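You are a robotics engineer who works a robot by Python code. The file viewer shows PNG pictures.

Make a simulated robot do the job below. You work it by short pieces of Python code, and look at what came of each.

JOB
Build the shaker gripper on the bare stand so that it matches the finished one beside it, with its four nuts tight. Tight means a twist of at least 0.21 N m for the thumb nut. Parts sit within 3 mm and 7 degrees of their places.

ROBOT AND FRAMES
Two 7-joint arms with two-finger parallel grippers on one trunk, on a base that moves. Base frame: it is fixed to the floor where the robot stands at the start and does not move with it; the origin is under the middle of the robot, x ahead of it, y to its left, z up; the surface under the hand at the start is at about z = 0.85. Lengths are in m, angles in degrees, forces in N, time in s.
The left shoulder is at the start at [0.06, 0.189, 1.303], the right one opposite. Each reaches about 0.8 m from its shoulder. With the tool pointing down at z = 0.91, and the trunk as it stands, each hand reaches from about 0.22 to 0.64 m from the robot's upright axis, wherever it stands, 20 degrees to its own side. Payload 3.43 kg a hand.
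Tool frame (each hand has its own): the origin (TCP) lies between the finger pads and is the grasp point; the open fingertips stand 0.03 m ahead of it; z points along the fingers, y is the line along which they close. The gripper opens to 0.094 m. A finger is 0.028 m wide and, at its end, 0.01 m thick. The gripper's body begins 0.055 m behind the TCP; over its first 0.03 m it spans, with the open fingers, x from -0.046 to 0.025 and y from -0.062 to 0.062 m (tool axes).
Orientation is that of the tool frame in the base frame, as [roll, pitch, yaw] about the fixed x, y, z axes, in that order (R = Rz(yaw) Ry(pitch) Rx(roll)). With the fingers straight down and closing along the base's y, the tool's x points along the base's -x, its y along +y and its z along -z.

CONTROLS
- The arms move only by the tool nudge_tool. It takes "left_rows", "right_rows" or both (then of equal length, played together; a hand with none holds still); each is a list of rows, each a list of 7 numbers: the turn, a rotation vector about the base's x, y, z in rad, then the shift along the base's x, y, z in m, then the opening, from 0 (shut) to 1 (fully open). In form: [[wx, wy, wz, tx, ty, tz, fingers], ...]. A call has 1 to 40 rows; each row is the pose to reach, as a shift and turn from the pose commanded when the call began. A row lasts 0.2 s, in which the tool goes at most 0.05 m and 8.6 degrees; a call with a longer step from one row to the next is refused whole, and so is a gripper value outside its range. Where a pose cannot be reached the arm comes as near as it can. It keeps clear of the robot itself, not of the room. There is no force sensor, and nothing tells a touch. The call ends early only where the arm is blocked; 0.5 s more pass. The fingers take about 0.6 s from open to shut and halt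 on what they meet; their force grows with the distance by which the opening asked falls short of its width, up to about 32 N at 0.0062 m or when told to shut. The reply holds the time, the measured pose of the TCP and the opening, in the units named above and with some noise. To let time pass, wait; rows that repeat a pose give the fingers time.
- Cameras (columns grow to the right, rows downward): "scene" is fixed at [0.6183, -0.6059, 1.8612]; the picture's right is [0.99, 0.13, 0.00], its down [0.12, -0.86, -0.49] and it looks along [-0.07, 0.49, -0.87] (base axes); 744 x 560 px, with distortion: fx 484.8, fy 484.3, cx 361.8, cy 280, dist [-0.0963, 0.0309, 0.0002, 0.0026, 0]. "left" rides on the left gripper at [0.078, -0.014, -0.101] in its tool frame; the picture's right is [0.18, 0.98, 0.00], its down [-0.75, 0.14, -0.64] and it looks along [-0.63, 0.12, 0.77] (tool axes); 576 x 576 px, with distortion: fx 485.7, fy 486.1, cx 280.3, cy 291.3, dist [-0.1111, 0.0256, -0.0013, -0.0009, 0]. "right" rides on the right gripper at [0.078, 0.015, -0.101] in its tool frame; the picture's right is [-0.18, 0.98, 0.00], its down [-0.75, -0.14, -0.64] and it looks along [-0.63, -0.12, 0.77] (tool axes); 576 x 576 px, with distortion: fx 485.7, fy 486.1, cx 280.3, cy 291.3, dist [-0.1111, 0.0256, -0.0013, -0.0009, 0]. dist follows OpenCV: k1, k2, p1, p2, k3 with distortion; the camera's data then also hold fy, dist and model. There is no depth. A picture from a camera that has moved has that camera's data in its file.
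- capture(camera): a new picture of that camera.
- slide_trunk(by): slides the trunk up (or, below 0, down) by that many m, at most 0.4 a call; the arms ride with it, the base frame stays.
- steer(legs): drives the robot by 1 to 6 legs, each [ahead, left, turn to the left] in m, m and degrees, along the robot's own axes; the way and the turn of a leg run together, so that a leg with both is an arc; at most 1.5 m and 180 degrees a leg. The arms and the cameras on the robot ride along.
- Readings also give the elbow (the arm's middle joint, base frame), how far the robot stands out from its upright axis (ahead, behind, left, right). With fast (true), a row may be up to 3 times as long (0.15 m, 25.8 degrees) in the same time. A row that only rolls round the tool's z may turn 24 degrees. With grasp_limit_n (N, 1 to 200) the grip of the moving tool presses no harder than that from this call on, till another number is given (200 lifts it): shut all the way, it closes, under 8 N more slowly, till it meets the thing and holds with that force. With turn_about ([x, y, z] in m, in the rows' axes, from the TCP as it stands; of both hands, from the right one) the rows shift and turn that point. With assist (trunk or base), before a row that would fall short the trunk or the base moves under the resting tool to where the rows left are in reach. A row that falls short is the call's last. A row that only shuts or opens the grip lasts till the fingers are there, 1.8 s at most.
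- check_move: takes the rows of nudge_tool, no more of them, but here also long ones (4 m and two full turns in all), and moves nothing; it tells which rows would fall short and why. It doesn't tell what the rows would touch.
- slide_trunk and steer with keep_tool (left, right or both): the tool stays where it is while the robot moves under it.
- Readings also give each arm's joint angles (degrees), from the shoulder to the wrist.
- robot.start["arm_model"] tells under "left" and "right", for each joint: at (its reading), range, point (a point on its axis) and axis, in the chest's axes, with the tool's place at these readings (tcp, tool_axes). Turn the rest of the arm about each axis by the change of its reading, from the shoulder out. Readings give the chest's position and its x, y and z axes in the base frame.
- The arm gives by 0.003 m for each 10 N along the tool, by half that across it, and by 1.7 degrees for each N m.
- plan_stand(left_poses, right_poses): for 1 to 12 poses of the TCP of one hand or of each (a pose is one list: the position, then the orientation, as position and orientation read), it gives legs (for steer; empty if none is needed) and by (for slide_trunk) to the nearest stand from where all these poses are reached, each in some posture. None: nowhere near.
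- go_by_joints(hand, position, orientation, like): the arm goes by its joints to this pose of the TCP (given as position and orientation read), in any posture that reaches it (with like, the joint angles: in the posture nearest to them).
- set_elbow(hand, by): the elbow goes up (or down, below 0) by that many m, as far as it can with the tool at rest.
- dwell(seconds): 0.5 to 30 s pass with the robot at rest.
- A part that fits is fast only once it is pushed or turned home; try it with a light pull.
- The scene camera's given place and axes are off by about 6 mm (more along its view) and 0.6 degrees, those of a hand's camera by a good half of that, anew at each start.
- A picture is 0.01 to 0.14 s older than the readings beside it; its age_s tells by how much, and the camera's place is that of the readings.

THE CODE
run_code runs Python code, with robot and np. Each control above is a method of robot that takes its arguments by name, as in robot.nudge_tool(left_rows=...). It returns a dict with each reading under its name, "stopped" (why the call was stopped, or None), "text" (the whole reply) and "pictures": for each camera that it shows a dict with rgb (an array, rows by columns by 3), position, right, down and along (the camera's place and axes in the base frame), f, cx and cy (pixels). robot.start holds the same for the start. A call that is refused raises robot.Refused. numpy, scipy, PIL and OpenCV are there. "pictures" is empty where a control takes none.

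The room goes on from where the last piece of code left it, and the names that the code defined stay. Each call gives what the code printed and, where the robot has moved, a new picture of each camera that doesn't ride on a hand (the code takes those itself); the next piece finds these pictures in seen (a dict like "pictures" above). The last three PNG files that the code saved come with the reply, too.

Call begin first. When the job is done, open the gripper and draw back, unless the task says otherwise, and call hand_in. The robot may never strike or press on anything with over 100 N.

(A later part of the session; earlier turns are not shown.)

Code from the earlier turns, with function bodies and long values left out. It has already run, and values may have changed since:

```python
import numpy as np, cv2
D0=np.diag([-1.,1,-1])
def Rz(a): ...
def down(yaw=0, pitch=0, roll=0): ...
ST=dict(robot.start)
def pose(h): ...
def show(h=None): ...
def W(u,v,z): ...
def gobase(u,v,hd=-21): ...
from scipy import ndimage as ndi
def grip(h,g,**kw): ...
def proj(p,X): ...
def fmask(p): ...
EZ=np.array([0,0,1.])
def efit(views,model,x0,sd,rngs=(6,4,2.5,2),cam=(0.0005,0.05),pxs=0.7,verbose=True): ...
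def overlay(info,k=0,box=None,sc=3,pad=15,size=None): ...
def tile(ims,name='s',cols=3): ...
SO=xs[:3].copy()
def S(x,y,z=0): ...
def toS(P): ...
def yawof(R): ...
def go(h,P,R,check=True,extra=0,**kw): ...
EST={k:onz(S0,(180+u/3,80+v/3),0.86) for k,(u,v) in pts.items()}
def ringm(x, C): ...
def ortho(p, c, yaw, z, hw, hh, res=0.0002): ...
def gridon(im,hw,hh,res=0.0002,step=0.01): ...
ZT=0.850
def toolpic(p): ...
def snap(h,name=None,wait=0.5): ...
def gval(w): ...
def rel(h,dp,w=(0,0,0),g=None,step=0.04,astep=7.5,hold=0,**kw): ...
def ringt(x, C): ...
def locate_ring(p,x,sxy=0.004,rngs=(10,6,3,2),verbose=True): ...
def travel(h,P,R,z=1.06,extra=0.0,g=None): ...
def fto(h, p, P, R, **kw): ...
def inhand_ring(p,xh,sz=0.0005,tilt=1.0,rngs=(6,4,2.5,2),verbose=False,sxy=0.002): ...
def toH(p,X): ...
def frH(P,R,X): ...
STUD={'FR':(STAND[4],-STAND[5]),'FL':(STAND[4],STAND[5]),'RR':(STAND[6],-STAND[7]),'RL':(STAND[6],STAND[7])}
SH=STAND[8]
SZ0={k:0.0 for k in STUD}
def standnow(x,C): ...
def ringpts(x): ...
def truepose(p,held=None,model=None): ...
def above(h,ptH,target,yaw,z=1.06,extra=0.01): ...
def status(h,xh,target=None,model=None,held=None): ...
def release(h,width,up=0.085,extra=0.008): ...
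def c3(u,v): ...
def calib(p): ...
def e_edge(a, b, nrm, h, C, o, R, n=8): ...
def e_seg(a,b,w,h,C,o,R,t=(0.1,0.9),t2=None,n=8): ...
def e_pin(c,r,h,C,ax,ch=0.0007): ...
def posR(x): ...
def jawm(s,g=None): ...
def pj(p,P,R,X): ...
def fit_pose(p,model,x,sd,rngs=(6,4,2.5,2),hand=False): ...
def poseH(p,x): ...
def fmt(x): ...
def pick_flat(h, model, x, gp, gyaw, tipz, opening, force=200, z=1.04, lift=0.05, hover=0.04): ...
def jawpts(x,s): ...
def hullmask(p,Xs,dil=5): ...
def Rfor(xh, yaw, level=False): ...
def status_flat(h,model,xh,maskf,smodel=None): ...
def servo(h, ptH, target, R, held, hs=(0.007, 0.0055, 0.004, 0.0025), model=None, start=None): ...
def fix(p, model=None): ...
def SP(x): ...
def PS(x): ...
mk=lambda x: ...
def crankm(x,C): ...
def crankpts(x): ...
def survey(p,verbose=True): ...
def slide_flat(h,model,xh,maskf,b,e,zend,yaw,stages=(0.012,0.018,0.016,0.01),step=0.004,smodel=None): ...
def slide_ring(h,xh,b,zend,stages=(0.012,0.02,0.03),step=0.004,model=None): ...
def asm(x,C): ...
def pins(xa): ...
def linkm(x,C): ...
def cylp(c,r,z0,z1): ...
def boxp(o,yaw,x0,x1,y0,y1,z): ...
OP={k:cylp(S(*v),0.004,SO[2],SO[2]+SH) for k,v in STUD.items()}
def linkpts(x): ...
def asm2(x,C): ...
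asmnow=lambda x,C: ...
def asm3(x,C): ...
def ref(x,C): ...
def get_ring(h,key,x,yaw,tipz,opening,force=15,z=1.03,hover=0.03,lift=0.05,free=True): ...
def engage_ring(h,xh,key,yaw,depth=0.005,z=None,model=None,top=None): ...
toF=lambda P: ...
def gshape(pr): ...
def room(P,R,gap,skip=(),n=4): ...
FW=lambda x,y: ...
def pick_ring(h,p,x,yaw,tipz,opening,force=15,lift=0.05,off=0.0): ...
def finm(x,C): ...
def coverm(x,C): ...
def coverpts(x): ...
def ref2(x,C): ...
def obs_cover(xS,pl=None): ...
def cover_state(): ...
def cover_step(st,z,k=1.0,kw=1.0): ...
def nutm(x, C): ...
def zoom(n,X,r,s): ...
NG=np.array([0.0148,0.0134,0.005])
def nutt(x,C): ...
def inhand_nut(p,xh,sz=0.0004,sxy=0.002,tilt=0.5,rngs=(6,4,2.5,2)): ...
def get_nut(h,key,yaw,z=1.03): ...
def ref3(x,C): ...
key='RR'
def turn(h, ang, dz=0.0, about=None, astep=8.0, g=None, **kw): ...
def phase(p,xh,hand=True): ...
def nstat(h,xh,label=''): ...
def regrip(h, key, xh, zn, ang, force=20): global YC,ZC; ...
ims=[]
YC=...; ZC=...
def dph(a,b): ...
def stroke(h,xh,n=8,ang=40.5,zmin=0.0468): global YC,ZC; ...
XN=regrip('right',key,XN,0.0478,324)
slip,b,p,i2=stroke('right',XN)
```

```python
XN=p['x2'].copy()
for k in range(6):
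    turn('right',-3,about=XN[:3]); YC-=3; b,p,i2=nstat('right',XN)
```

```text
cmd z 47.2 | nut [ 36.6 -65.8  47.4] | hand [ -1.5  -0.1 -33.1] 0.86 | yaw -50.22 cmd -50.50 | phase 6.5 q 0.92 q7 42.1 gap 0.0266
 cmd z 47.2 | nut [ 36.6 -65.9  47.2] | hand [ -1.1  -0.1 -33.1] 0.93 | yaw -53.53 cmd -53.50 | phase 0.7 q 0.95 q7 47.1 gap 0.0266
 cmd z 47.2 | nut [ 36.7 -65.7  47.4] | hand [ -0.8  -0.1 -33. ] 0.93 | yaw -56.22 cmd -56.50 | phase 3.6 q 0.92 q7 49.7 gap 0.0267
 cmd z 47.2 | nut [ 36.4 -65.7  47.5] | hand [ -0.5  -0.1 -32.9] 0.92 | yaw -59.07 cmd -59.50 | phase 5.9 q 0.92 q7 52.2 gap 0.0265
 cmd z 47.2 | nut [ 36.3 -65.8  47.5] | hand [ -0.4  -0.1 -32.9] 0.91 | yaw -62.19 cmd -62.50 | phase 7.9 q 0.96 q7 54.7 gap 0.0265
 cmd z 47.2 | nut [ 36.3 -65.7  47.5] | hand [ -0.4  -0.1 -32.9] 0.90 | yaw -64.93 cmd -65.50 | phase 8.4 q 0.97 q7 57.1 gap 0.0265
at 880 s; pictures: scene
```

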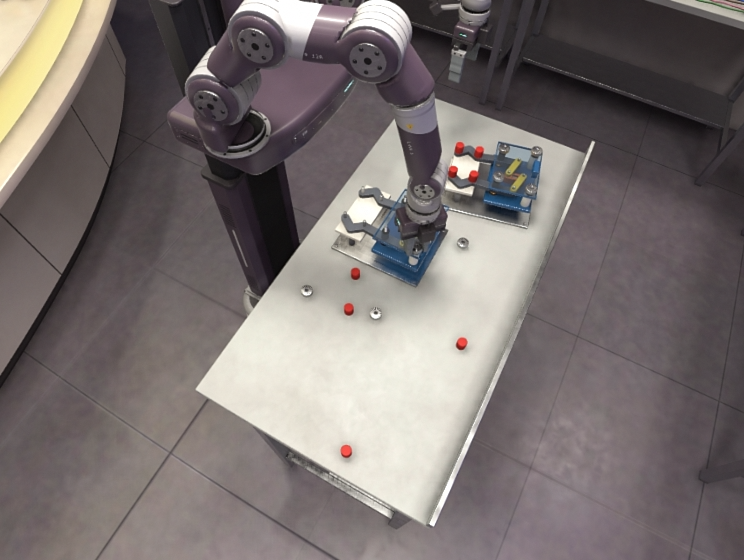

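```python
def relyaw(pa,pb):
    # yaw change of the hand between two pictures, from feature tracking on the fixed scene
    ga=cv2.cvtColor(pa['rgb'],cv2.COLOR_RGB2GRAY); gb=cv2.cvtColor(pb['rgb'],cv2.COLOR_RGB2GRAY)
    return None
def springback(h,xh):
    b,pa,_=nstat(h,xh,'held'); ra=ST[h+'_orientation'][2]
    grip(h,gval(0.036)); b,pb,i2=nstat(h,xh,'open'); rb=ST[h+'_orientation'][2]
    d=(pa['yaw']-pb['yaw']+180)%360-180; print('spring-back %.2f deg (readings %.2f) -> %.2f N m'%(d,(ra-rb+180)%360-180,d/1.7)); return pa,pb
pa,pb=springback('right',XN)
tile([pa['rgb'][:420],pb['rgb'][:420]])
```

```text
held cmd z 47.2 | nut [ 36.3 -65.5  47.6] | hand [ -0.4  -0.1 -32.9] 0.90 | yaw -65.02 cmd -65.50 | phase 8.4 q 0.97 q7 57.2 gap 0.0265
open cmd z 47.2 | nut [ 36.4 -65.6  47.6] | hand [ -1.2   1.1 -33.2] 0.78 | yaw -65.52 cmd -65.50 | phase 8.8 q 0.89 q7 57.8 gap 0.0355
spring-back 0.49 deg (readings 0.50) -> 0.29 N m
at 881 s; pictures: scene, s.png
```

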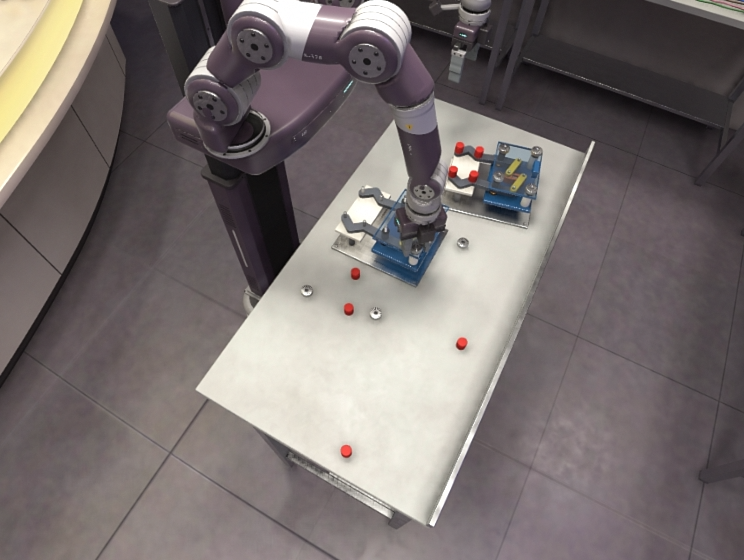

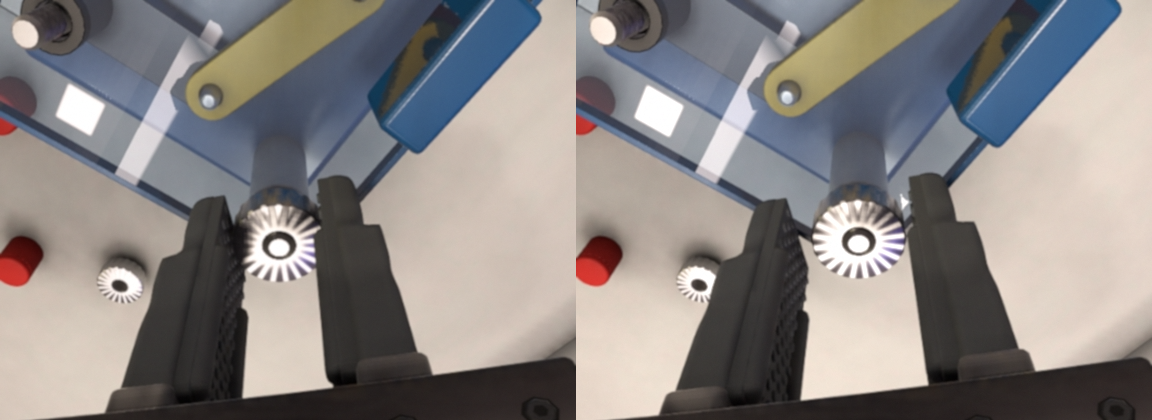

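```python
def final(h,key,back=25,n=8,st=4):
    global YC,XN
    XN=regrip(h,key,XN,0.0475,back,force=200)
    b,p,i2=nstat(h,XN,'gripped'); XN=p['x2'].copy(); ph=p['ph'][0]; adv=0; y=p['yaw']
    for k in range(n):
        turn(h,-st,about=XN[:3]); YC-=st; b,p,i2=nstat(h,XN)
        dy=(y-p['yaw']+180)%360-180; s=(p['ph'][0]-ph+2.5)%9-2.5; adv+=dy-s; ph=p['ph'][0]; y=p['yaw']; print('    nut advanced %.1f in all'%adv)
    return springback(h,XN)
pa,pb=final('right',key)
```

```text
open: nut in hand [ -0.93   0.25 -32.73] by stand [ -0.39   0.35 -32.83] 0.86 phase 1.4 q 0.90
  open: nut in hand [  0.23   0.96 -35.  ] by stand [  0.67   0.95 -35.11] 0.83 phase 1.4 q 0.91
gripped cmd z 47.5 | nut [ 36.5 -65.6  47.9] | hand [ -0.1  -0.1 -34.9] 0.91 | yaw -40.18 cmd -40.50 | phase 1.0 q 0.95 q7 33.3 gap 0.0266
 cmd z 47.5 | nut [ 36.5 -65.7  47.7] | hand [ -0.1  -0.1 -34.8] 0.96 | yaw -44.02 cmd -44.50 | phase 1.0 q 0.87 q7 37.2 gap 0.0266
    nut advanced 3.8 in all
 cmd z 47.5 | nut [ 36.5 -65.9  47.5] | hand [ -0.1  -0.1 -34.8] 0.93 | yaw -48.20 cmd -48.50 | phase 1.1 q 0.87 q7 41.1 gap 0.0266
    nut advanced 7.9 in all
 cmd z 47.5 | nut [ 35.7 -67.1  48.9] | hand [ -0.1  -0.1 -34.9] 0.93 | yaw -51.98 cmd -52.50 | phase 1.2 q 0.88 q7 44.7 gap 0.0266
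    nut advanced 11.6 in all
 cmd z 47.5 | nut [ 36.6 -65.9  47. ] | hand [ -0.   -0.1 -34.8] 0.88 | yaw -56.05 cmd -56.50 | phase 1.7 q 0.91 q7 48.4 gap 0.0266
    nut advanced 15.1 in all
 cmd z 47.5 | nut [ 36.6 -66.   47. ] | hand [  0.1  -0.1 -34.8] 0.90 | yaw -59.88 cmd -60.50 | phase 5.0 q 0.91 q7 51.9 gap 0.0267
    nut advanced 15.7 in all
 cmd z 47.5 | nut [ 36.6 -65.8  47.2] | hand [ -0.   -0.1 -34.8] 0.90 | yaw -64.06 cmd -64.50 | phase 8.6 q 0.92 q7 55.7 gap 0.0268
    nut advanced 16.3 in all
 cmd z 47.5 | nut [ 36.5 -65.8  47.2] | hand [  0.   -0.1 -34.8] 0.87 | yaw -68.43 cmd -68.50 | phase 3.4 q 0.96 q7 61.0 gap 0.0267
    nut advanced 16.8 in all
 cmd z 47.5 | nut [ 36.6 -66.1  46.8] | hand [ -0.1  -0.1 -34.9] 0.88 | yaw -72.14 cmd -72.50 | phase 6.9 q 0.91 q7 64.3 gap 0.0268
    nut advanced 17.0 in all
held cmd z 47.5 | nut [ 36.6 -66.1  46.8] | hand [ -0.1  -0.1 -34.9] 0.88 | yaw -72.15 cmd -72.50 | phase 6.9 q 0.92 q7 64.3 gap 0.0268
open cmd z 47.5 | nut [ 36.8 -66.5  46.1] | hand [  0.4   1.  -34.8] 0.85 | yaw -72.63 cmd -72.50 | phase 7.4 q 0.90 q7 65.0 gap 0.0359
spring-back 0.48 deg (readings 0.50) -> 0.28 N m
at 895 s; pictures: scene
```

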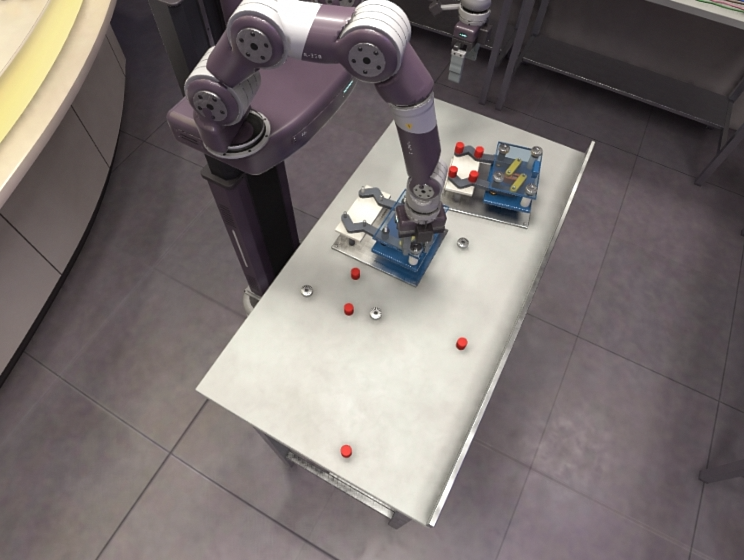

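```python
def trial(h,a):
    global YC
    p0=snap(h,wait=0); x0,_=inhand_nut(p0,XN,sxy=0.001); P,R0,_=truepose(p0,None,ref3); w0=(phase(p0,x0)[0]+yawof(R0))%9
    grip(h,0,grasp_limit_n=200)
    if a: turn(h,-a); YC-=a
    pa=snap(h); ya=yawof(truepose(pa,[ringpts(XN)],ref3)[1]); ra=ST[h+'_orientation'][2]
    grip(h,gval(0.034)); pb=snap(h); yb=yawof(truepose(pb,[ringpts(XN)],ref3)[1]); x1,_=inhand_nut(pb,XN,sxy=0.001); w1=(phase(pb,x1)[0]+yb)%9
    print('turn %.1f spring-back %.2f (readings %.1f) = %.2f N m; nut moved %.1f; offset'%(a,ya-yb,ra-ST[h+'_orientation'][2],(ya-yb)/1.7,-dph(w1,w0)),(x1[:3]*1000).round(1),pa['gap'])
    return (ya-yb)/1.7
rel('right',pose('right')[1]@D0@np.array([0.0004,0.001,-0.001]))
for a in(0,1,1.5,2,2,3,3,4): trial('right',a)
```

```text
turn 0.0 spring-back 0.01 (readings 0.0) = 0.01 N m; nut moved 4.2; offset [ -0.1  -0.1 -34.9] 0.0268
turn 1.0 spring-back 0.03 (readings 0.0) = 0.02 N m; nut moved -3.6; offset [ -0.1  -0.1 -34.9] 0.0266
turn 1.5 spring-back 0.05 (readings 0.0) = 0.03 N m; nut moved -3.5; offset [ -0.1  -0.1 -34.9] 0.0265
turn 2.0 spring-back 0.03 (readings 0.0) = 0.02 N m; nut moved 4.3; offset [ -0.1  -0.1 -34.9] 0.0264
turn 2.0 spring-back -0.00 (readings 0.0) = -0.00 N m; nut moved 1.1; offset [ -0.1  -0.1 -34.9] 0.0262
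turn 3.0 spring-back 0.59 (readings 0.6) = 0.35 N m; nut moved -0.3; offset [ -0.1  -0.1 -34.9] 0.0262
turn 3.0 spring-back 0.06 (readings 0.0) = 0.03 N m; nut moved -4.0; offset [ -0.1  -0.1 -34.9] 0.0261
turn 4.0 spring-back 0.53 (readings 0.6) = 0.31 N m; nut moved 3.2; offset [ -0.1  -0.1 -34.9] 0.0263
at 918 s; pictures: scene
```

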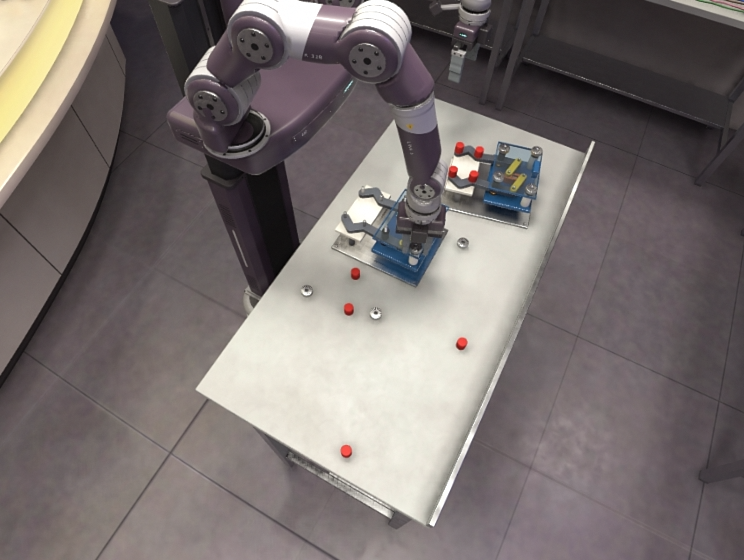

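```python
def nlook(h,wait=0.5):
    p=snap(h,wait=wait); x,i_=inhand_nut(p,XN,sxy=0.001); ph,q=phase(p,x); P,R_,_=truepose(p,[ringpts(x)],ref3); y=yawof(R_); p['xmask']=None
    return dict(y=y,w=(ph+y)%9,q=q,x=x,gap=p['gap'],p=p)
def trial(h,a,hold=0.5):
    global YC
    s0=nlook(h); grip(h,0,grasp_limit_n=200); s1=nlook(h)
    if a: turn(h,-a,astep=2); YC-=a
    s2=nlook(h,0); s3=nlook(h,hold); grip(h,gval(0.034)); s4=nlook(h); L_=(s0,s1,s2,s3,s4)
    print('turn',a,'lag',[round(float((s['y']-s0['y']+(a if k>1 else 0))),2) for k,s in enumerate(L_)],'nut angle',[round(float(s['w']),1) for s in L_],'gap',[s['gap'] for s in L_[1:4]],'off',(s4['x'][:3]*1000).round(1),'=> %.2f N m'%((s3['y']-s4['y'])/1.7))
    return L_
turn('right',35); YC+=35
for a in(0,2,2,4,4,6,8): L_=trial('right',a)
```

```text
turn 0 lag [0.0, -0.05, -0.05, -0.05, -0.11] nut angle [1.0, 1.4, 1.3, 1.4, 0.9] gap [0.0264, 0.0264, 0.0264] off [ -0.2  -0.6 -34.7] => 0.03 N m
turn 2 lag [0.0, 0.01, 0.54, 0.24, 0.28] nut angle [0.9, 1.3, 0.6, 0.9, 0.7] gap [0.0263, 0.0263, 0.0263] off [  0.3  -0.1 -34.6] => -0.03 N m
turn 2 lag [0.0, 0.02, 0.37, 0.02, 0.01] nut angle [0.8, 1.0, 0.5, 0.3, 0.1] gap [0.0261, 0.0261, 0.0261] off [  0.4   0.4 -34.6] => 0.00 N m
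turn 4 lag [0.0, -0.0, 0.78, 0.3, -0.24] nut angle [0.1, 0.1, 7.8, 7.7, 7.3] gap [0.0261, 0.0262, 0.0262] off [  0.5  -0.7 -34.6] => 0.32 N m
turn 4 lag [0.0, 0.01, 1.01, 0.56, 0.01] nut angle [7.3, 7.4, 4.9, 4.4, 4.1] gap [0.0262, 0.0262, 0.0262] off [  0.   -0.7 -34.6] => 0.32 N m
turn 6 lag [0.0, 0.09, 0.88, 0.25, 0.15] nut angle [4.0, 4.1, 8.3, 7.8, 7.5] gap [0.0262, 0.0262, 0.0262] off [ -0.2  -1.6 -34.8] => 0.06 N m
turn 8 lag [0.0, 0.14, 0.41, 0.19, -0.34] nut angle [7.5, 7.7, 6.2, 6.0, 6.0] gap [0.0264, 0.027, 0.027] off [  0.5  -1.3 -34.7] => 0.31 N m
at 947 s; pictures: scene
```

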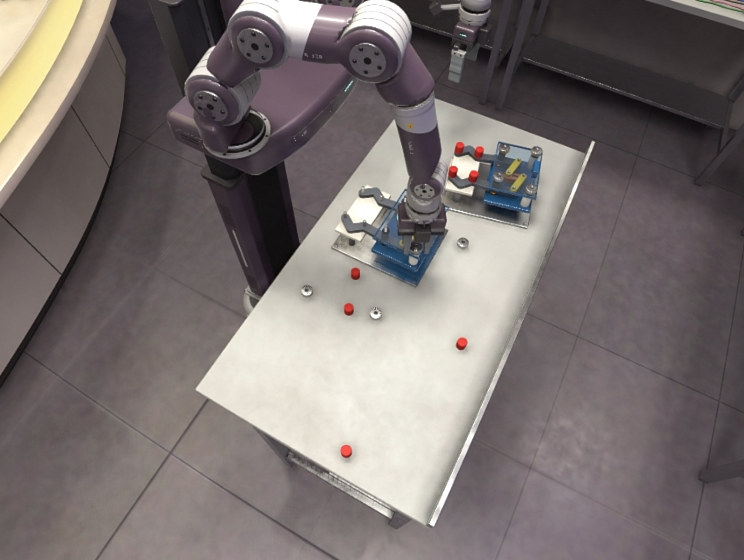

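```python
grip('right',0,grasp_limit_n=200); s0=nlook('right'); z0=toS(truepose(s0['p'],[ringpts(s0['x'])],ref3)[0])[2]; cum=0
for k in range(8):
    rel('right',[0,0,-0.0015],step=0.0015); cum+=0.0015; p=snap('right'); x,i_=efit([toolpic(p)],nutt,s0['x'],[.0002,.0003,.002,0,0,0,0,0],cam=None,verbose=False); z=toS(truepose(p,[ringpts(x)],ref3)[0])[2]
    print('asked %.1f hand sank %.2f nut rose in hand %.2f force about %.1f N'%(cum*1000,(z0-z)*1000,(x[2]-s0['x'][2])*1000,(cum-(z0-z))/0.0003))
    if z0-z>0.0015: break
rel('right',[0,0,cum-(z0-z)],step=0.002)
release('right',0.0268,up=0.06); OP['N'+key]=cylp(S(*STUD[key]),0.0135,SO[2]+0.047,SO[2]+0.063); SZ0[key]=None
p=snap('right','nRR'); tile([p['rgb'][:420]])
```

```text
asked 1.5 hand sank 0.02 nut rose in hand 0.09 force about 4.9 N
asked 3.0 hand sank -0.01 nut rose in hand 0.07 force about 10.0 N
asked 4.5 hand sank 0.01 nut rose in hand 0.07 force about 15.0 N
asked 6.0 hand sank 0.16 nut rose in hand 0.08 force about 19.5 N
asked 7.5 hand sank -0.02 nut rose in hand 0.22 force about 25.1 N
asked 9.0 hand sank 2.20 nut rose in hand 1.94 force about 22.7 N
at 958 s; pictures: scene, s.png
```

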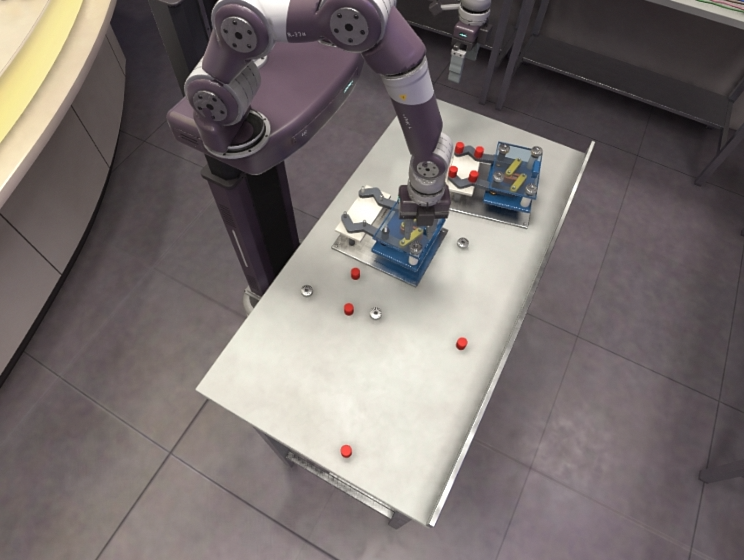

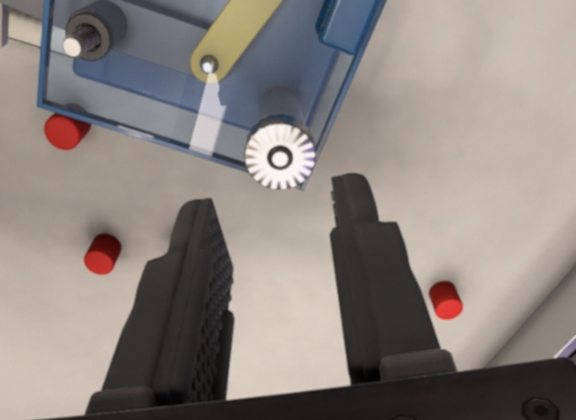

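```python
def start_nut(h,key):
    global ZC,YC,XN
    tg=S(*STUD[key],SH); b=ST['robot x, y, heading']; sh=np.array([b[0],b[1],0])+Rz(b[2])@[0.058,-0.189,0]; az=np.degrees(np.arctan2(*(tg-sh)[[1,0]]))
    yw=az+161
    assert travel(h,tg+EZ*0.007-Rz(yw)@XN[:3],down(yw),z=1.06); show(h)
    assert ST[h+'_joint angles'][6]<-150
    t=robot.check_move(**{h+'_rows':[[0,0,float(-np.radians(a)),0,0,-0.015,0.0] for a in np.linspace(20,322,16)]})['text']; print(t[:200]); assert 'every row' in t
    p=snap(h); x2,i2=inhand_nut(p,XN,sz=0.0002); XN=(XN+x2)/2
    inf=servo(h,XN[:3],tg,down(yw),[ringpts(XN)],model=ref3); ZC=SH+0.0025; YC=yw
    rel(h,[0,0,-0.0045],step=0.001); ZC-=0.0045
    for k in range(7):
        d=min(0.003,ZC-0.0492); turn(h,-24,-d/2,about=XN[:3],astep=6); turn(h,24,-d/2,about=XN[:3],astep=6); ZC-=d
        b,p,i2=nstat(h,XN)
        if b[2]/1000-ZC>0.0035: print('HUNG'); return False,inf,i2
        if ZC<0.04925: break
    return b[2]<52.2,inf,i2
XN,ii=get_nut('right','nut2',-21,z=1.04)
rel('right',[0,0,0.10]); gobase(0.16,0.33)
key='FL'; ok,inf,i2=start_nut('right',key); print(ok)
tile([overlay(inf,box=(0,0,576,420),sc=1.2),overlay(i2,size=504,pad=25)])
```

```text
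room [('red2', 32.3), ('cover', 67.8), ('red1', 72.1), ('NRR', 73.3)]
seen [ 0.579  -0.1221  0.85  ] 62 0.77
at grasp [  0.54   0.49 -36.16] 0.73
at grasp [ -0.17   0.23 -34.52] 0.70
shut 0.0268 [  0.97  -0.35 -34.49] [0.  0.1] 0.84
lifted 0.0268 [  0.87  -0.27 -34.45] [-0.   0.1] 0.92
base (array([0.1564, 0.3286]), -21.3) None
right [0.6155, 0.1353, 1.0131] [-180.0, -0.1, -5.8] gap 0.0268 q [-33.8, 35.3, 37.6, 89.3, 0.2, 17.6, -161.9]
t 980.8 base [0.2639, 0.2506, -21.3] chest [0.2668, 0.2527, 1.324] stopped None
every row is in reach
 err [-0.17  2.28 -1.21] rot [ 0.02  0.07 -0.19] cam d [0.2 0.3 0.2] n 226 inl 0.67
 err [ 0.   -0.16 -0.88] rot [0.04 0.01 0.32] cam d [ 0.6 -0.1  0.7] n 228 inl 0.67
 err [-0.62  0.19 -0.49] rot [ 0.01 -0.05  0.33] cam d [-0.4 -0.4  0. ] n 217 inl 0.67
 cmd z 57.7 | nut [-45.   50.6  57.4] | hand [  0.8  -0.3 -34.4] 0.90 | yaw 174.07 cmd 173.99 | phase 5.1 q 0.87 q7 -159.8 gap 0.0268
 cmd z 54.7 | nut [-45.2  50.5  55.1] | hand [  0.8  -0.2 -34.3] 0.87 | yaw 173.86 cmd 173.99 | phase 5.2 q 0.84 q7 -160.3 gap 0.0268
 cmd z 51.7 | nut [-44.5  50.   51.5] | hand [  0.3  -0.2 -34.4] 0.76 | yaw 174.12 cmd 173.99 | phase 3.8 q 0.76 q7 -160.5 gap 0.0268
 cmd z 49.2 | nut [-44.5  50.3  51.3] | hand [  0.3  -0.2 -34.5] 0.75 | yaw 173.78 cmd 173.99 | phase 3.5 q 0.66 q7 -159.5 gap 0.0267
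True
at 998 s; pictures: scene, s.png
```

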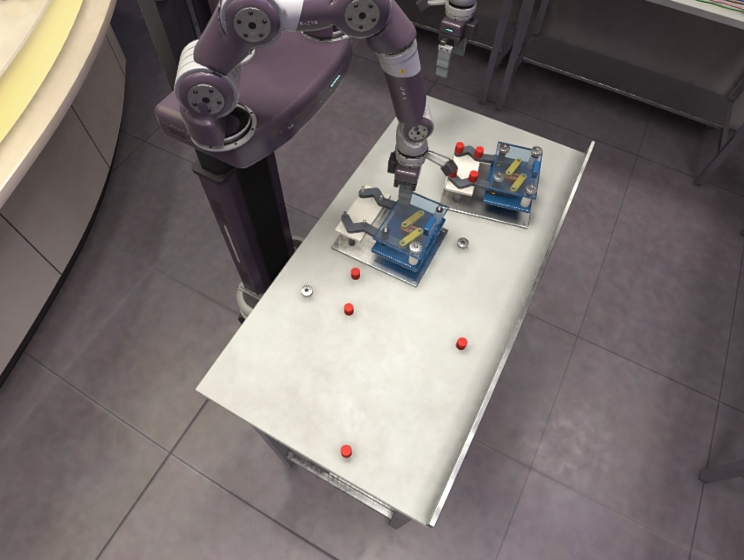

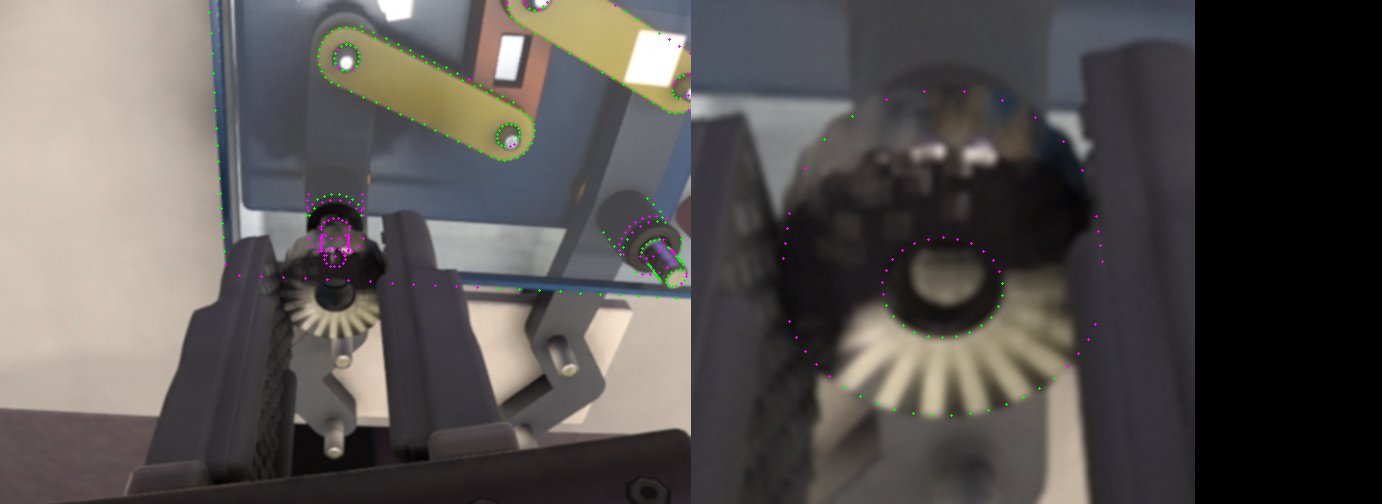

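```python
import io as _io, contextlib
def quiet(f,*a,**k):
    buf=_io.StringIO()
    with contextlib.redirect_stdout(buf): r=f(*a,**k)
    t=buf.getvalue()
    if 'STOPPED' in t: print(t)
    return r,t
def run_down(h,key):
    global ZC,YC,XN
    (b,p,i2),_=quiet(nstat,h,XN); XN=p['x2'].copy()
    assert turn(h,-322,-0.0011,about=XN[:3]); ZC-=0.0011; YC-=322; b,p,i2=nstat(h,XN,'stroke 1'); z1=b[2]; d=z1/1000+0.0025-ZC
    rel(h,[0,0,d],step=0.001); ZC+=d; b,p,i2=nstat(h,XN,'pull'); rel(h,[0,0,-0.0025],step=0.001); ZC-=0.0025
    if b[2]-z1>1.2: print('not caught'); return False
    back=322; zn=np.clip(z1/1000,0.0492,0.0508)
    for s in range(2,7):
        XN,_=quiet(regrip,h,key,XN,zn,back); y0=YC
        (b,p,i2),_=quiet(nstat,h,XN); XN=p['x2'].copy()
        (slip,b,p,i2),t=quiet(stroke,h,XN,n=8,ang=40.25); print('stroke',s,'turned',y0-YC); print('\n'.join(t.strip().split('\n')[-(3 if slip else 1):]))
        back=y0-YC; zn=max(0.0475,zn-0.00125*back/360)
        if slip and b[2]<48.8: return True
    return False
def tighten(h,key,rounds=5):
    global YC,XN
    for r_ in range(rounds):
        back=(-35-YC)%360
        if ST[h+'_joint angles'][6]-back<-165: back-=360
        XN,_=quiet(regrip,h,key,XN,0.0475,back,force=200)
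        s=nlook(h); XN=s['x'].copy(); w=s['w']; adv=[]; lags=[]
        for k in range(7):
            turn(h,-3.5,about=XN[:3]); YC-=3.5; s=nlook(h); adv.append(-((s['w']-w+6.3)%9-6.3)); w=s['w']; lags.append((s['y']-YC+180)%360-180)
        grip(h,gval(0.035)); s2=nlook(h)
        print('round',r_,'nut advanced',np.round(adv,1),'sum %.1f'%sum(adv),'lag',np.round(lags,2),'spring-back %.2f'%(s['y']-s2['y']),'off',(s2['x'][:3]*1000).round(1),'q %.2f'%s['q'])
        if sum(adv)<5: return True,s2['p']
    return False,s2['p']
ok=run_down('right',key); print(ok)
if ok: ok,p=tighten('right',key); print(ok); tile([p['rgb'][:420]])
```

```text
stroke 1 cmd z 48.1 | nut [-45.3  49.4  48.9] | hand [  0.9  -0.3 -34.3] 0.81 | yaw -147.82 cmd -148.01 | phase 8.0 q 0.86 q7 160.9 gap 0.0265
pull cmd z 51.4 | nut [-45.3  49.4  48.9] | hand [  0.9  -0.3 -34.3] 0.83 | yaw -147.81 cmd -148.01 | phase 8.0 q 0.83 q7 160.7 gap 0.0265
stroke 2 turned 322.0
 cmd z 48.2 | nut [-44.9  49.8  48.6] | hand [ -0.3  -0.2 -33.4] 0.87 | yaw -148.02 cmd -148.01 | phase 8.1 q 0.86 q7 161.5 gap 0.0271
stroke 3 turned 322.0
 cmd z 47.1 | nut [-45.   49.9  47.4] | hand [  0.2  -0.3 -34.1] 0.81 | yaw -148.00 cmd -148.01 | phase 2.3 q 0.87 q7 160.9 gap 0.0269
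stroke 4 turned 40.25
gripped cmd z 47.5 | nut [-44.3  50.   48.4] | hand [ -0.2  -0.1 -33.4] 0.75 | yaw 173.87 cmd 173.99 | phase 4.5 q 0.75 q7 -161.2 gap 0.0267
 cmd z 47.4 | nut [-44.6  49.1  48.9] | hand [ -0.5  -0.1 -33.5] 0.63 | yaw 133.66 cmd 133.74 | phase 6.5 q 0.51 q7 -121.5 gap 0.0265
SLIP or lag 2.0197209296785354 -0.08006745747377408
stroke 5 turned 40.25
gripped cmd z 47.5 | nut [-45.   49.9  47.4] | hand [  0.   -0.2 -33.7] 0.86 | yaw 174.04 cmd 173.99 | phase 2.3 q 0.69 q7 -159.9 gap 0.0273
 cmd z 47.4 | nut [-45.1  49.5  48. ] | hand [ -0.4  -0.2 -33.8] 0.89 | yaw 133.91 cmd 133.74 | phase 4.8 q 0.25 q7 -120.7 gap 0.0265
SLIP or lag 2.5161323949231713 0.17105598106081743
True
round 0 nut advanced [3.3 3.8 3.1 3.6 3.2 3.4 3.5] sum 24.0 lag [0.21 0.01 0.24 0.13 0.33 0.4  0.39] spring-back 0.49 off [ -0.    0.6 -33.5] q 0.97
round 1 nut advanced [0.1 2.4 2.6 3.4 3.4 3.1 3.6] sum 18.5 lag [0.19 0.1  0.37 0.32 0.33 0.46 0.32] spring-back 0.03 off [ -0.2  -0.9 -33. ] q 0.95
round 2 nut advanced [3.1 3.8 3.5 3.4 3.7 3.4 3.6] sum 24.5 lag [0.4  0.34 0.52 0.52 0.29 0.44 0.34] spring-back 0.03 off [ -0.9   0.8 -33.3] q 0.91
round 3 nut advanced [3.  3.6 3.5 3.3 3.5 3.8 3.3] sum 24.0 lag [0.48 0.45 0.47 0.58 0.58 0.13 0.48] spring-back 0.46 off [ -0.4  -0.6 -33.7] q 0.91
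round 4 nut advanced [0.6 0.4 0.  0.1 1.3 3.2 3.6] sum 9.2 lag [0.38 0.02 0.17 0.15 0.44 0.55 0.09] spring-back -0.01 off [  0.9   0.1 -33.4] q 0.91
False
at 1154 s; pictures: scene, s.png
```

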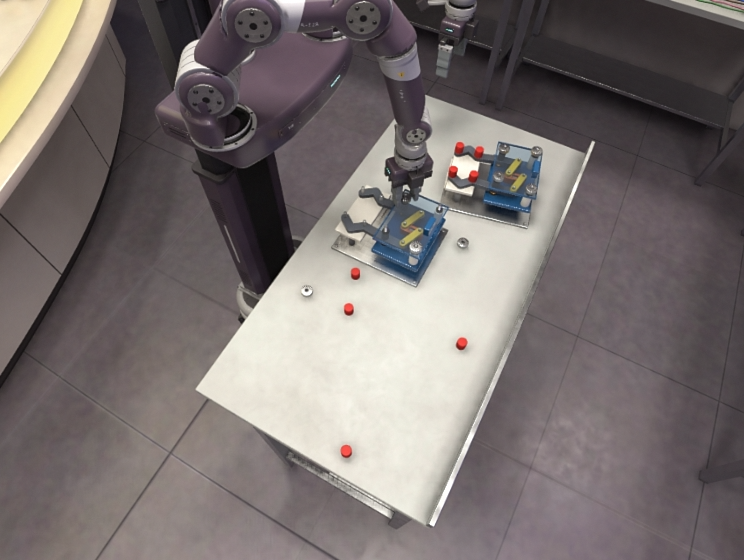

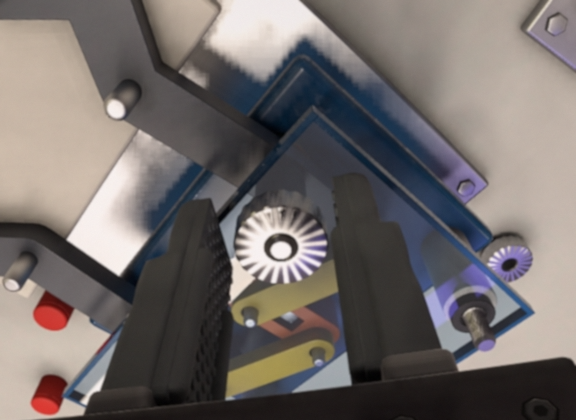

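```python
def tighten(h,key,rounds=3,n=12):
    global YC,XN
    for r_ in range(rounds):
        back=(-30-YC)%360
        if ST[h+'_joint angles'][6]-back<-165: back-=360
        XN,_=quiet(regrip,h,key,XN,0.0475,back,force=200)
        s=nlook(h); XN=s['x'].copy(); w=s['w']; adv=[]; lags=[]; gaps=[s['gap']*1000]; done=False
        for k in range(n+10):
            turn(h,-3.5,about=XN[:3]); YC-=3.5; s=nlook(h); adv.append(-((s['w']-w+6.3)%9-6.3)); w=s['w']; lags.append((s['y']-YC+180)%360-180); gaps.append(s['gap']*1000)
            if len(adv)>=7 and sum(adv[-7:])<5: done=True; break
            if k>=n-1 and adv[-1]>2: break
        grip(h,gval(0.035)); s2=nlook(h)
        print('round',r_,'adv',np.round(adv,1),'sum %.1f'%sum(adv),'\n   gap',np.round(gaps,1),'\n   lag',np.round(lags,1),'spring-back %.2f'%(s['y']-s2['y']),'off',(s2['x'][:3]*1000).round(1))
        if done: return True,s2['p']
    return False,s2['p']
ok,p=tighten('right',key,rounds=2); print(ok)
```

```text
round 0 adv [ 3.5  3.2  4.   3.2  2.9  3.2  3.3  3.5  3.1  1.8 -0.  -0.   0.2 -0.  -0. ] sum 31.7 
   gap [26.2 26.2 26.2 26.2 26.2 26.2 26.3 26.3 26.3 26.3 26.4 26.7 26.8 26.9 26.8 27. ] 
   lag [0.3 0.5 0.1 0.3 0.5 0.3 0.4 0.3 0.6 0.9 0.7 0.5 0.2 0.5 0.1] spring-back -0.01 off [ -1.4   0.6 -33.8]
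True
at 1175 s; pictures: scene
```

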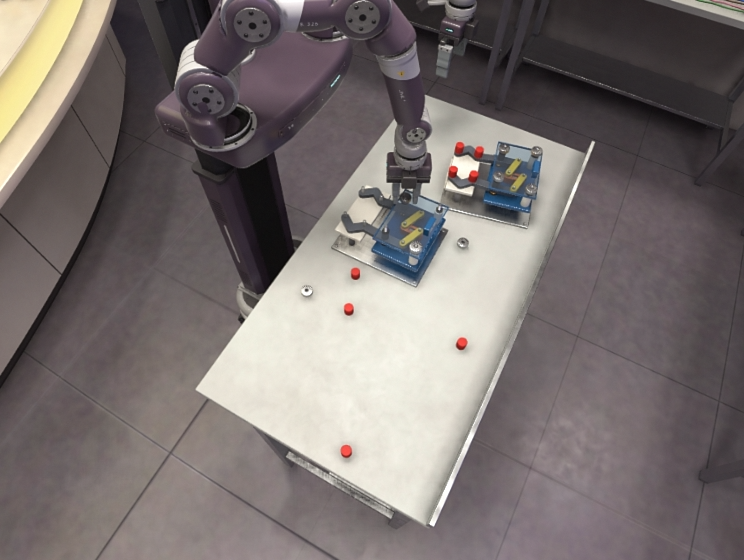

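```python
def leave(h,key):
    grip(h,gval(0.040)); rel(h,[0,0,0.06],step=0.012); OP['N'+key]=cylp(S(*STUD[key]),0.0135,SO[2]+0.047,SO[2]+0.063); SZ0[key]=None
leave('right',key)
go('right',W(0.52,0.12,1.06),down(-21)); gobase(0.10,0.33)
XN,ii=get_nut('right','nut1',-21,z=1.0); show('right')
rel('right',[0,0,0.11]); gobase(0.16,0.33)
key='FR'; ok,inf,i2=start_nut('right',key); print(ok)
tile([overlay(inf,box=(0,0,576,420),sc=1.2),overlay(i2,size=504,pad=25)])
```

```text
base (array([0.0998, 0.3317]), -21.1) None
room [('red1', 73.8), ('red2', 84.2), ('sbase', 102.3), ('shelf', 102.8)]
seen [ 0.4118 -0.0873  0.85  ] 58 0.79
at grasp [ -0.16   0.7  -35.6 ] 0.80
at grasp [ -0.15   0.45 -33.67] 0.83
shut 0.0271 [ -0.3   -0.08 -33.51] [-0.  -0.2] 0.92
lifted 0.0271 [ -0.46  -0.08 -33.35] [-0.  -0.1] 0.83
right [0.4122, -0.0883, 0.9348] [179.9, 0.0, 159.4] gap 0.0271 q [16.4, 39.5, 48.5, 97.9, -0.8, -6.0, -16.4]
t 1190.4 base [0.2123, 0.2737, -21.1] chest [0.2129, 0.2734, 1.3198] stopped None
base (array([0.1638, 0.3273]), -21.2) None
right [0.579, 0.0433, 1.0129] [179.9, 0.0, -19.9] gap 0.0271 q [-19.8, 30.3, 40.6, 99.3, -0.9, 9.8, -160.6]
t 1201.1 base [0.27, 0.247, -21.2] chest [0.2701, 0.2495, 1.3225] stopped None
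every row is in reach
 err [-0.57  0.79 -0.58] rot [ 0.18 -0.14 -0.12] cam d [-0.4 -0.7 -0.3] n 174 inl 0.70
 err [-0.1   0.46  1.37] rot [-0.36  0.28 -0.15] cam d [ 0.4  0.3 -0.4] n 174 inl 0.66
 err [-0.15  0.48 -0.26] rot [-0.36  0.28 -0.1 ] cam d [ 0.4  0.3 -0.3] n 169 inl 0.69
 cmd z 57.7 | nut [-44.2 -49.8  58.4] | hand [ -0.6  -0.1 -33.2] 0.79 | yaw 159.64 cmd 159.92 | phase 7.6 q 0.90 q7 -160.8 gap 0.0271
 cmd z 54.7 | nut [-44.2 -49.9  56.2] | hand [ -0.7  -0.  -33.1] 0.82 | yaw 159.57 cmd 159.92 | phase 7.9 q 0.88 q7 -161.3 gap 0.0271
 cmd z 51.7 | nut [-43.5 -50.2  52.8] | hand [ -1.5  -0.1 -33.4] 0.84 | yaw 159.33 cmd 159.92 | phase 6.2 q 0.82 q7 -162.1 gap 0.027
 cmd z 49.2 | nut [-43.4 -50.   52.6] | hand [ -1.5  -0.1 -33.4] 0.86 | yaw 159.60 cmd 159.92 | phase 6.4 q 0.79 q7 -160.6 gap 0.027
False
at 1219 s; pictures: scene, s.png
```

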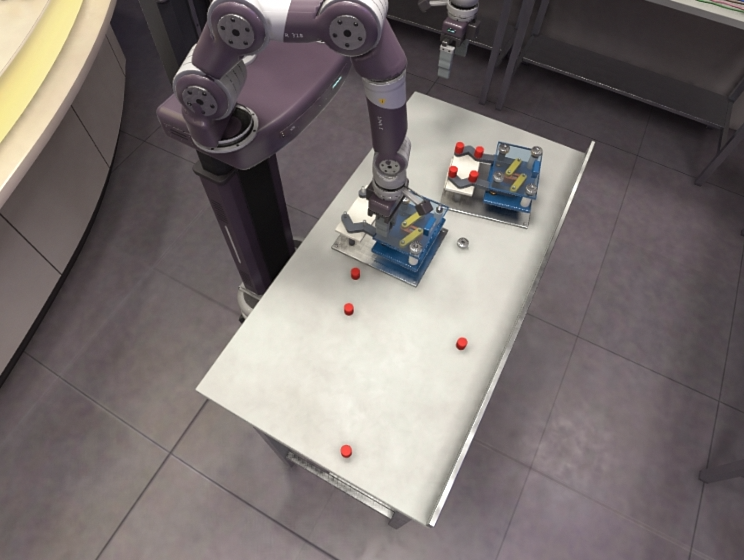

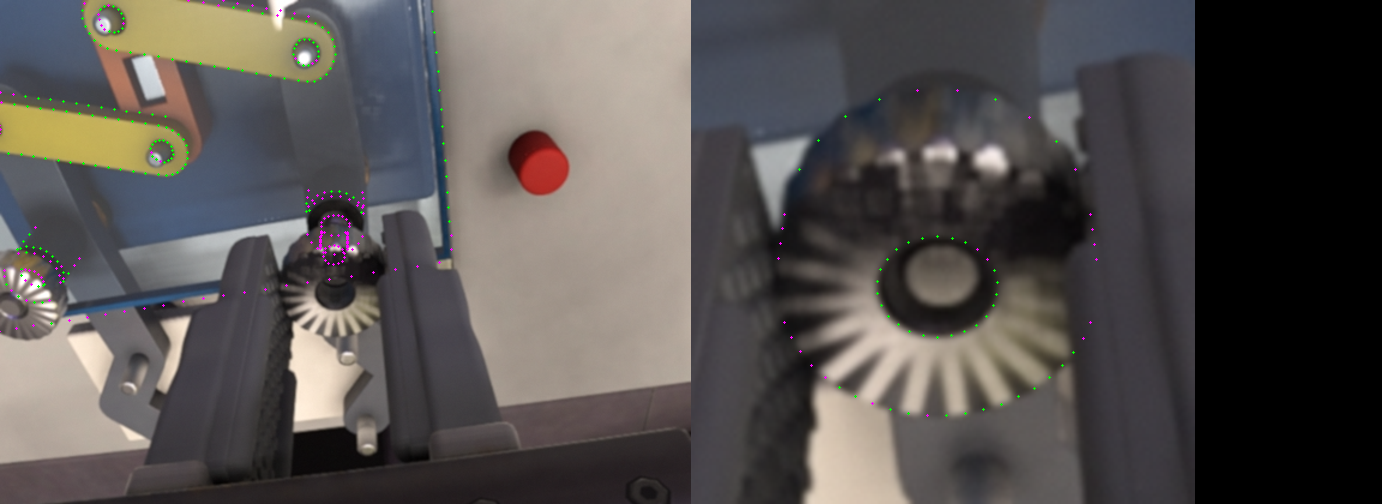

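```python
ok=run_down('right',key); print(ok)
if ok: ok,p=tighten('right',key,rounds=4); print(ok); tile([p['rgb'][:420]])
```

```text
stroke 1 cmd z 48.1 | nut [-45.1 -50.2  49.4] | hand [ -1.9  -0.3 -33.4] 0.73 | yaw -162.42 cmd -162.08 | phase 7.4 q 0.80 q7 161.9 gap 0.0266
pull cmd z 51.9 | nut [-45.1 -50.3  49.3] | hand [ -1.9  -0.3 -33.4] 0.81 | yaw -162.41 cmd -162.08 | phase 7.6 q 0.84 q7 161.8 gap 0.0266
stroke 2 turned 322.0
 cmd z 48.4 | nut [-44.5 -50.   49.1] | hand [ -0.   -0.2 -33.2] 0.77 | yaw -162.27 cmd -162.08 | phase 5.9 q 0.82 q7 161.8 gap 0.0265
stroke 3 turned 322.0
 cmd z 47.3 | nut [-44.9 -50.1  47.3] | hand [ -1.1  -0.2 -33.5] 0.81 | yaw -162.39 cmd -162.08 | phase 5.4 q 0.89 q7 160.4 gap 0.0268
stroke 4 turned 161.0
 cmd z 47.1 | nut [-45.2 -49.9  47.3] | hand [ -0.7  -0.1 -33.6] 0.78 | yaw 39.08 cmd 39.17 | phase 7.8 q 0.73 q7 -42.6 gap 0.0273
 cmd z 47.0 | nut [-45.4 -50.1  47.7] | hand [ -1.   -0.1 -33.6] 0.83 | yaw -1.34 cmd -1.08 | phase 1.7 q 0.67 q7 0.6 gap 0.0268
SLIP or lag 2.9494109467403433 -0.2530185073853204
True
round 0 adv [3.6 3.3 3.2 2.9 1.3 0.2 1.7 3.1 3.1 3.3 3.  3.4] sum 32.0 
   gap [27.  27.  27.  27.  27.  26.6 26.6 26.5 26.5 26.5 26.5 25.9 25.9] 
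   lag [-0.2 -0.1 -0.1 -0.2 -0.1  0.   0.1  0.1 -0.   0.1  0.2  0.1] spring-back 0.51 off [ -1.4  -0.6 -33.3]
round 1 adv [ 3.4  1.7 -0.2  0.1  1.1  2.9  3.1  3.1  3.2  3.3  3.4  3.1] sum 28.3 
   gap [26.9 26.9 26.9 26.6 26.3 26.2 26.5 26.5 26.5 26.5 26.5 26.5 26.5] 
   lag [ 0.  -0.1 -0.1  0.1 -0.  -0.1  0.1  0.1  0.2  0.1  0.2  0.2] spring-back 0.16 off [ -0.9   1.2 -33.4]
round 2 adv [0.4 0.3 0.3 1.6 3.1 3.1 3.4 3.3 3.2 3.4 3.5 3.3] sum 28.8 
   gap [26.7 26.8 26.4 26.3 26.1 26.1 26.1 26.1 26.1 26.1 26.1 26.5 26.5] 
   lag [ 0.2  0.1  0.1  0.2  0.2  0.2 -0.   0.2  0.3  0.3  0.   0.1] spring-back 0.01 off [ -0.6   0.8 -34.2]
round 3 adv [ 0.1  0.2  0.6  1.7  2.3  2.8  3.4  3.7  3.2  3.2  3.4  2.   0.8  0.7  0.5  0.3 -0.1 -0.1] sum 28.7 
   gap [26.8 26.7 26.2 26.1 26.3 26.3 26.3 26.3 26.3 26.3 26.4 26.4 26.5 26.4 26.9 27.  27.  26.7 26.4] 
   lag [ 0.1  0.2  0.2 -0.   0.4  0.3  0.3  0.1  0.4  0.2  0.1  0.5  0.1  0.3  0.   0.2  0.   0.1] spring-back 0.51 off [ -1.2  -0.4 -33.3]
True
at 1386 s; pictures: scene, s.png
```

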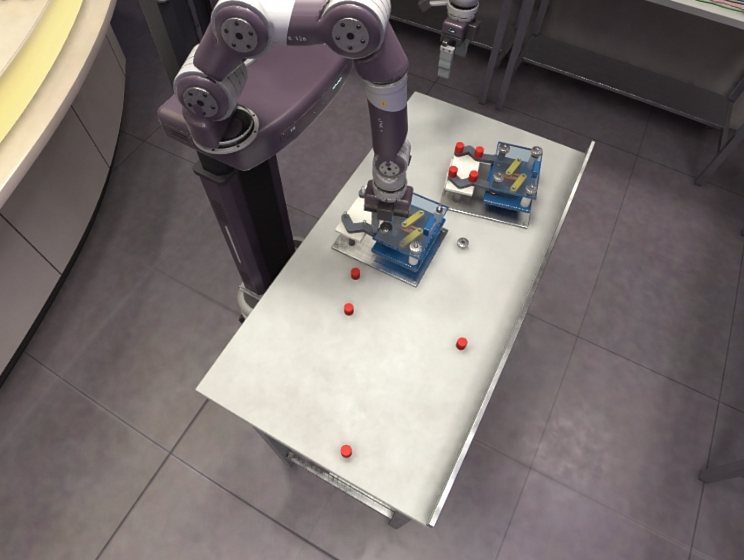

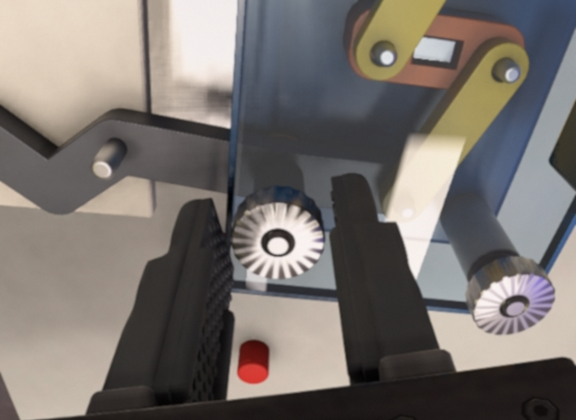

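```python
leave('right',key)
go('right',W(0.58,0.25,1.07),down(-21)); gobase(0.21,0.35)
c=EST['nut4']
for yw in(-21,10,40,69,100,130,159,-60,-111): print(yw,room([c[0],c[1],ZT+0.034],down(yw),0.042,('nut4',),n=3))
```

```text
base (array([0.2075, 0.35  ]), -21.3) None
-21 [('RL', 0.0), ('cover', 7.6), ('jL', 20.3)]
10 [('RL', 0.0), ('cover', 0.0), ('jL', 19.6)]
40 [('cover', 0.0), ('RL', 8.7), ('sbase', 17.2)]
69 [('cover', 6.3), ('RL', 13.8), ('sbase', 19.0)]
100 [('cover', 1.1), ('RL', 8.0), ('sbase', 17.1)]
130 [('cover', 9.3), ('RL', 18.7), ('sbase', 23.5)]
159 [('cover', 12.4), ('RL', 19.8), ('plate', 34.1)]
-60 [('cover', 4.6), ('RL', 8.5), ('finjaws', 14.6)]
-111 [('cover', 6.3), ('fincover', 11.9), ('finjaws', 12.4)]
at 1392 s; pictures: scene
```

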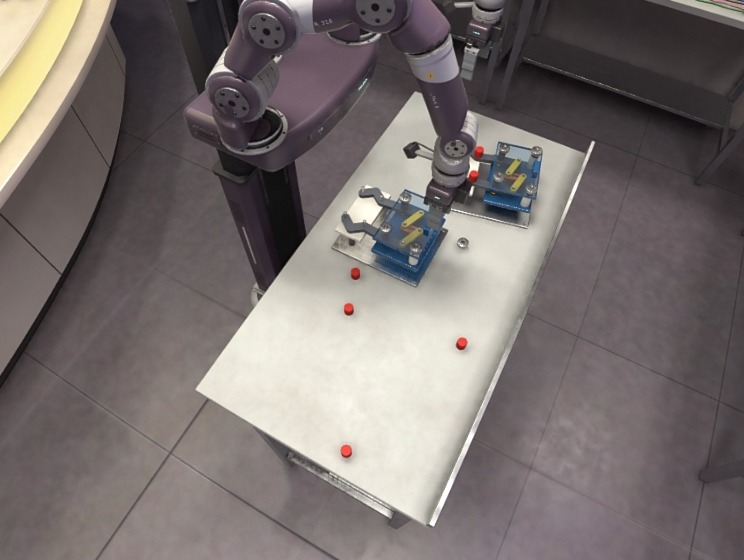

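```python
assert go('right',[0.74,0.06,1.07],down(70))
XN,ii=get_nut('right','nut4',158,z=1.06); show('right')
assert XN is not None
rel('right',[0,0,0.12],step=0.02); gobase(0.19,0.33)
key='RL'; ok,inf,i2=start_nut('right',key); print(ok)
tile([overlay(inf,box=(0,0,576,420),sc=1.2),overlay(i2,size=504,pad=25)])
```

```text
room [('cover', 12.1), ('RL', 19.7), ('plate', 33.9), ('sbase', 37.8)]
seen [0.7691 0.1047 0.85  ] 49 0.78
at grasp [  0.7    1.52 -37.07] 0.74
at grasp [ -0.33   0.11 -34.44] 0.79
shut 0.0267 [  0.12  -0.25 -34.45] [-0.1  0.2] 0.83
lifted 0.0267 [ -0.03  -0.22 -34.31] [-0.1 -0. ] 0.76
right [0.767, 0.1042, 0.9325] [179.6, -0.3, -22.1] gap 0.0267 q [-27.4, 64.4, 22.9, 64.7, -0.9, 27.9, -151.0]
t 1406.3 base [0.3188, 0.2524, -21.3] chest [0.3227, 0.2553, 1.3201] stopped None
base (array([0.1925, 0.3306]), -21.4) None
right [0.6952, 0.1227, 1.013] [-180.0, -0.2, -7.5] gap 0.0267 q [-32.2, 43.5, 28.8, 83.2, 0.0, 24.2, -161.6]
t 1413.1 base [0.2983, 0.2397, -21.4] chest [0.2993, 0.2423, 1.3202] stopped None
every row is in reach
 err [-0.03  0.97 -0.2 ] rot [ 0.05  0.15 -0.28] cam d [-0.9 -0.1  0.2] n 142 inl 0.66
 err [ 0.29  0.28 -0.  ] rot [0.07 0.01 0.32] cam d [ 0.1 -0.3 -0.4] n 126 inl 0.71
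 err [-0.44  0.2  -0.39] rot [0.07 0.06 0.28] cam d [-0.5 -0.2 -0.1] n 130 inl 0.67
 cmd z 57.7 | nut [37.2 66.1 57.4] | hand [  0.   -0.2 -34.3] 0.86 | yaw 172.23 cmd 172.21 | phase 6.1 q 0.92 q7 -161.3 gap 0.0267
 cmd z 54.7 | nut [37.6 66.1 55.6] | hand [  0.   -0.2 -34.3] 0.76 | yaw 172.60 cmd 172.21 | phase 6.1 q 0.91 q7 -161.5 gap 0.0267
 cmd z 51.7 | nut [37.8 65.8 52.5] | hand [  0.1  -0.1 -34.2] 0.66 | yaw 172.59 cmd 172.21 | phase 2.6 q 0.84 q7 -162.3 gap 0.0265
 cmd z 49.2 | nut [38.  66.2 52.1] | hand [  0.2  -0.2 -34.1] 0.64 | yaw 172.43 cmd 172.21 | phase 2.4 q 0.88 q7 -161.7 gap 0.0265
True
at 1431 s; pictures: scene, s.png
```

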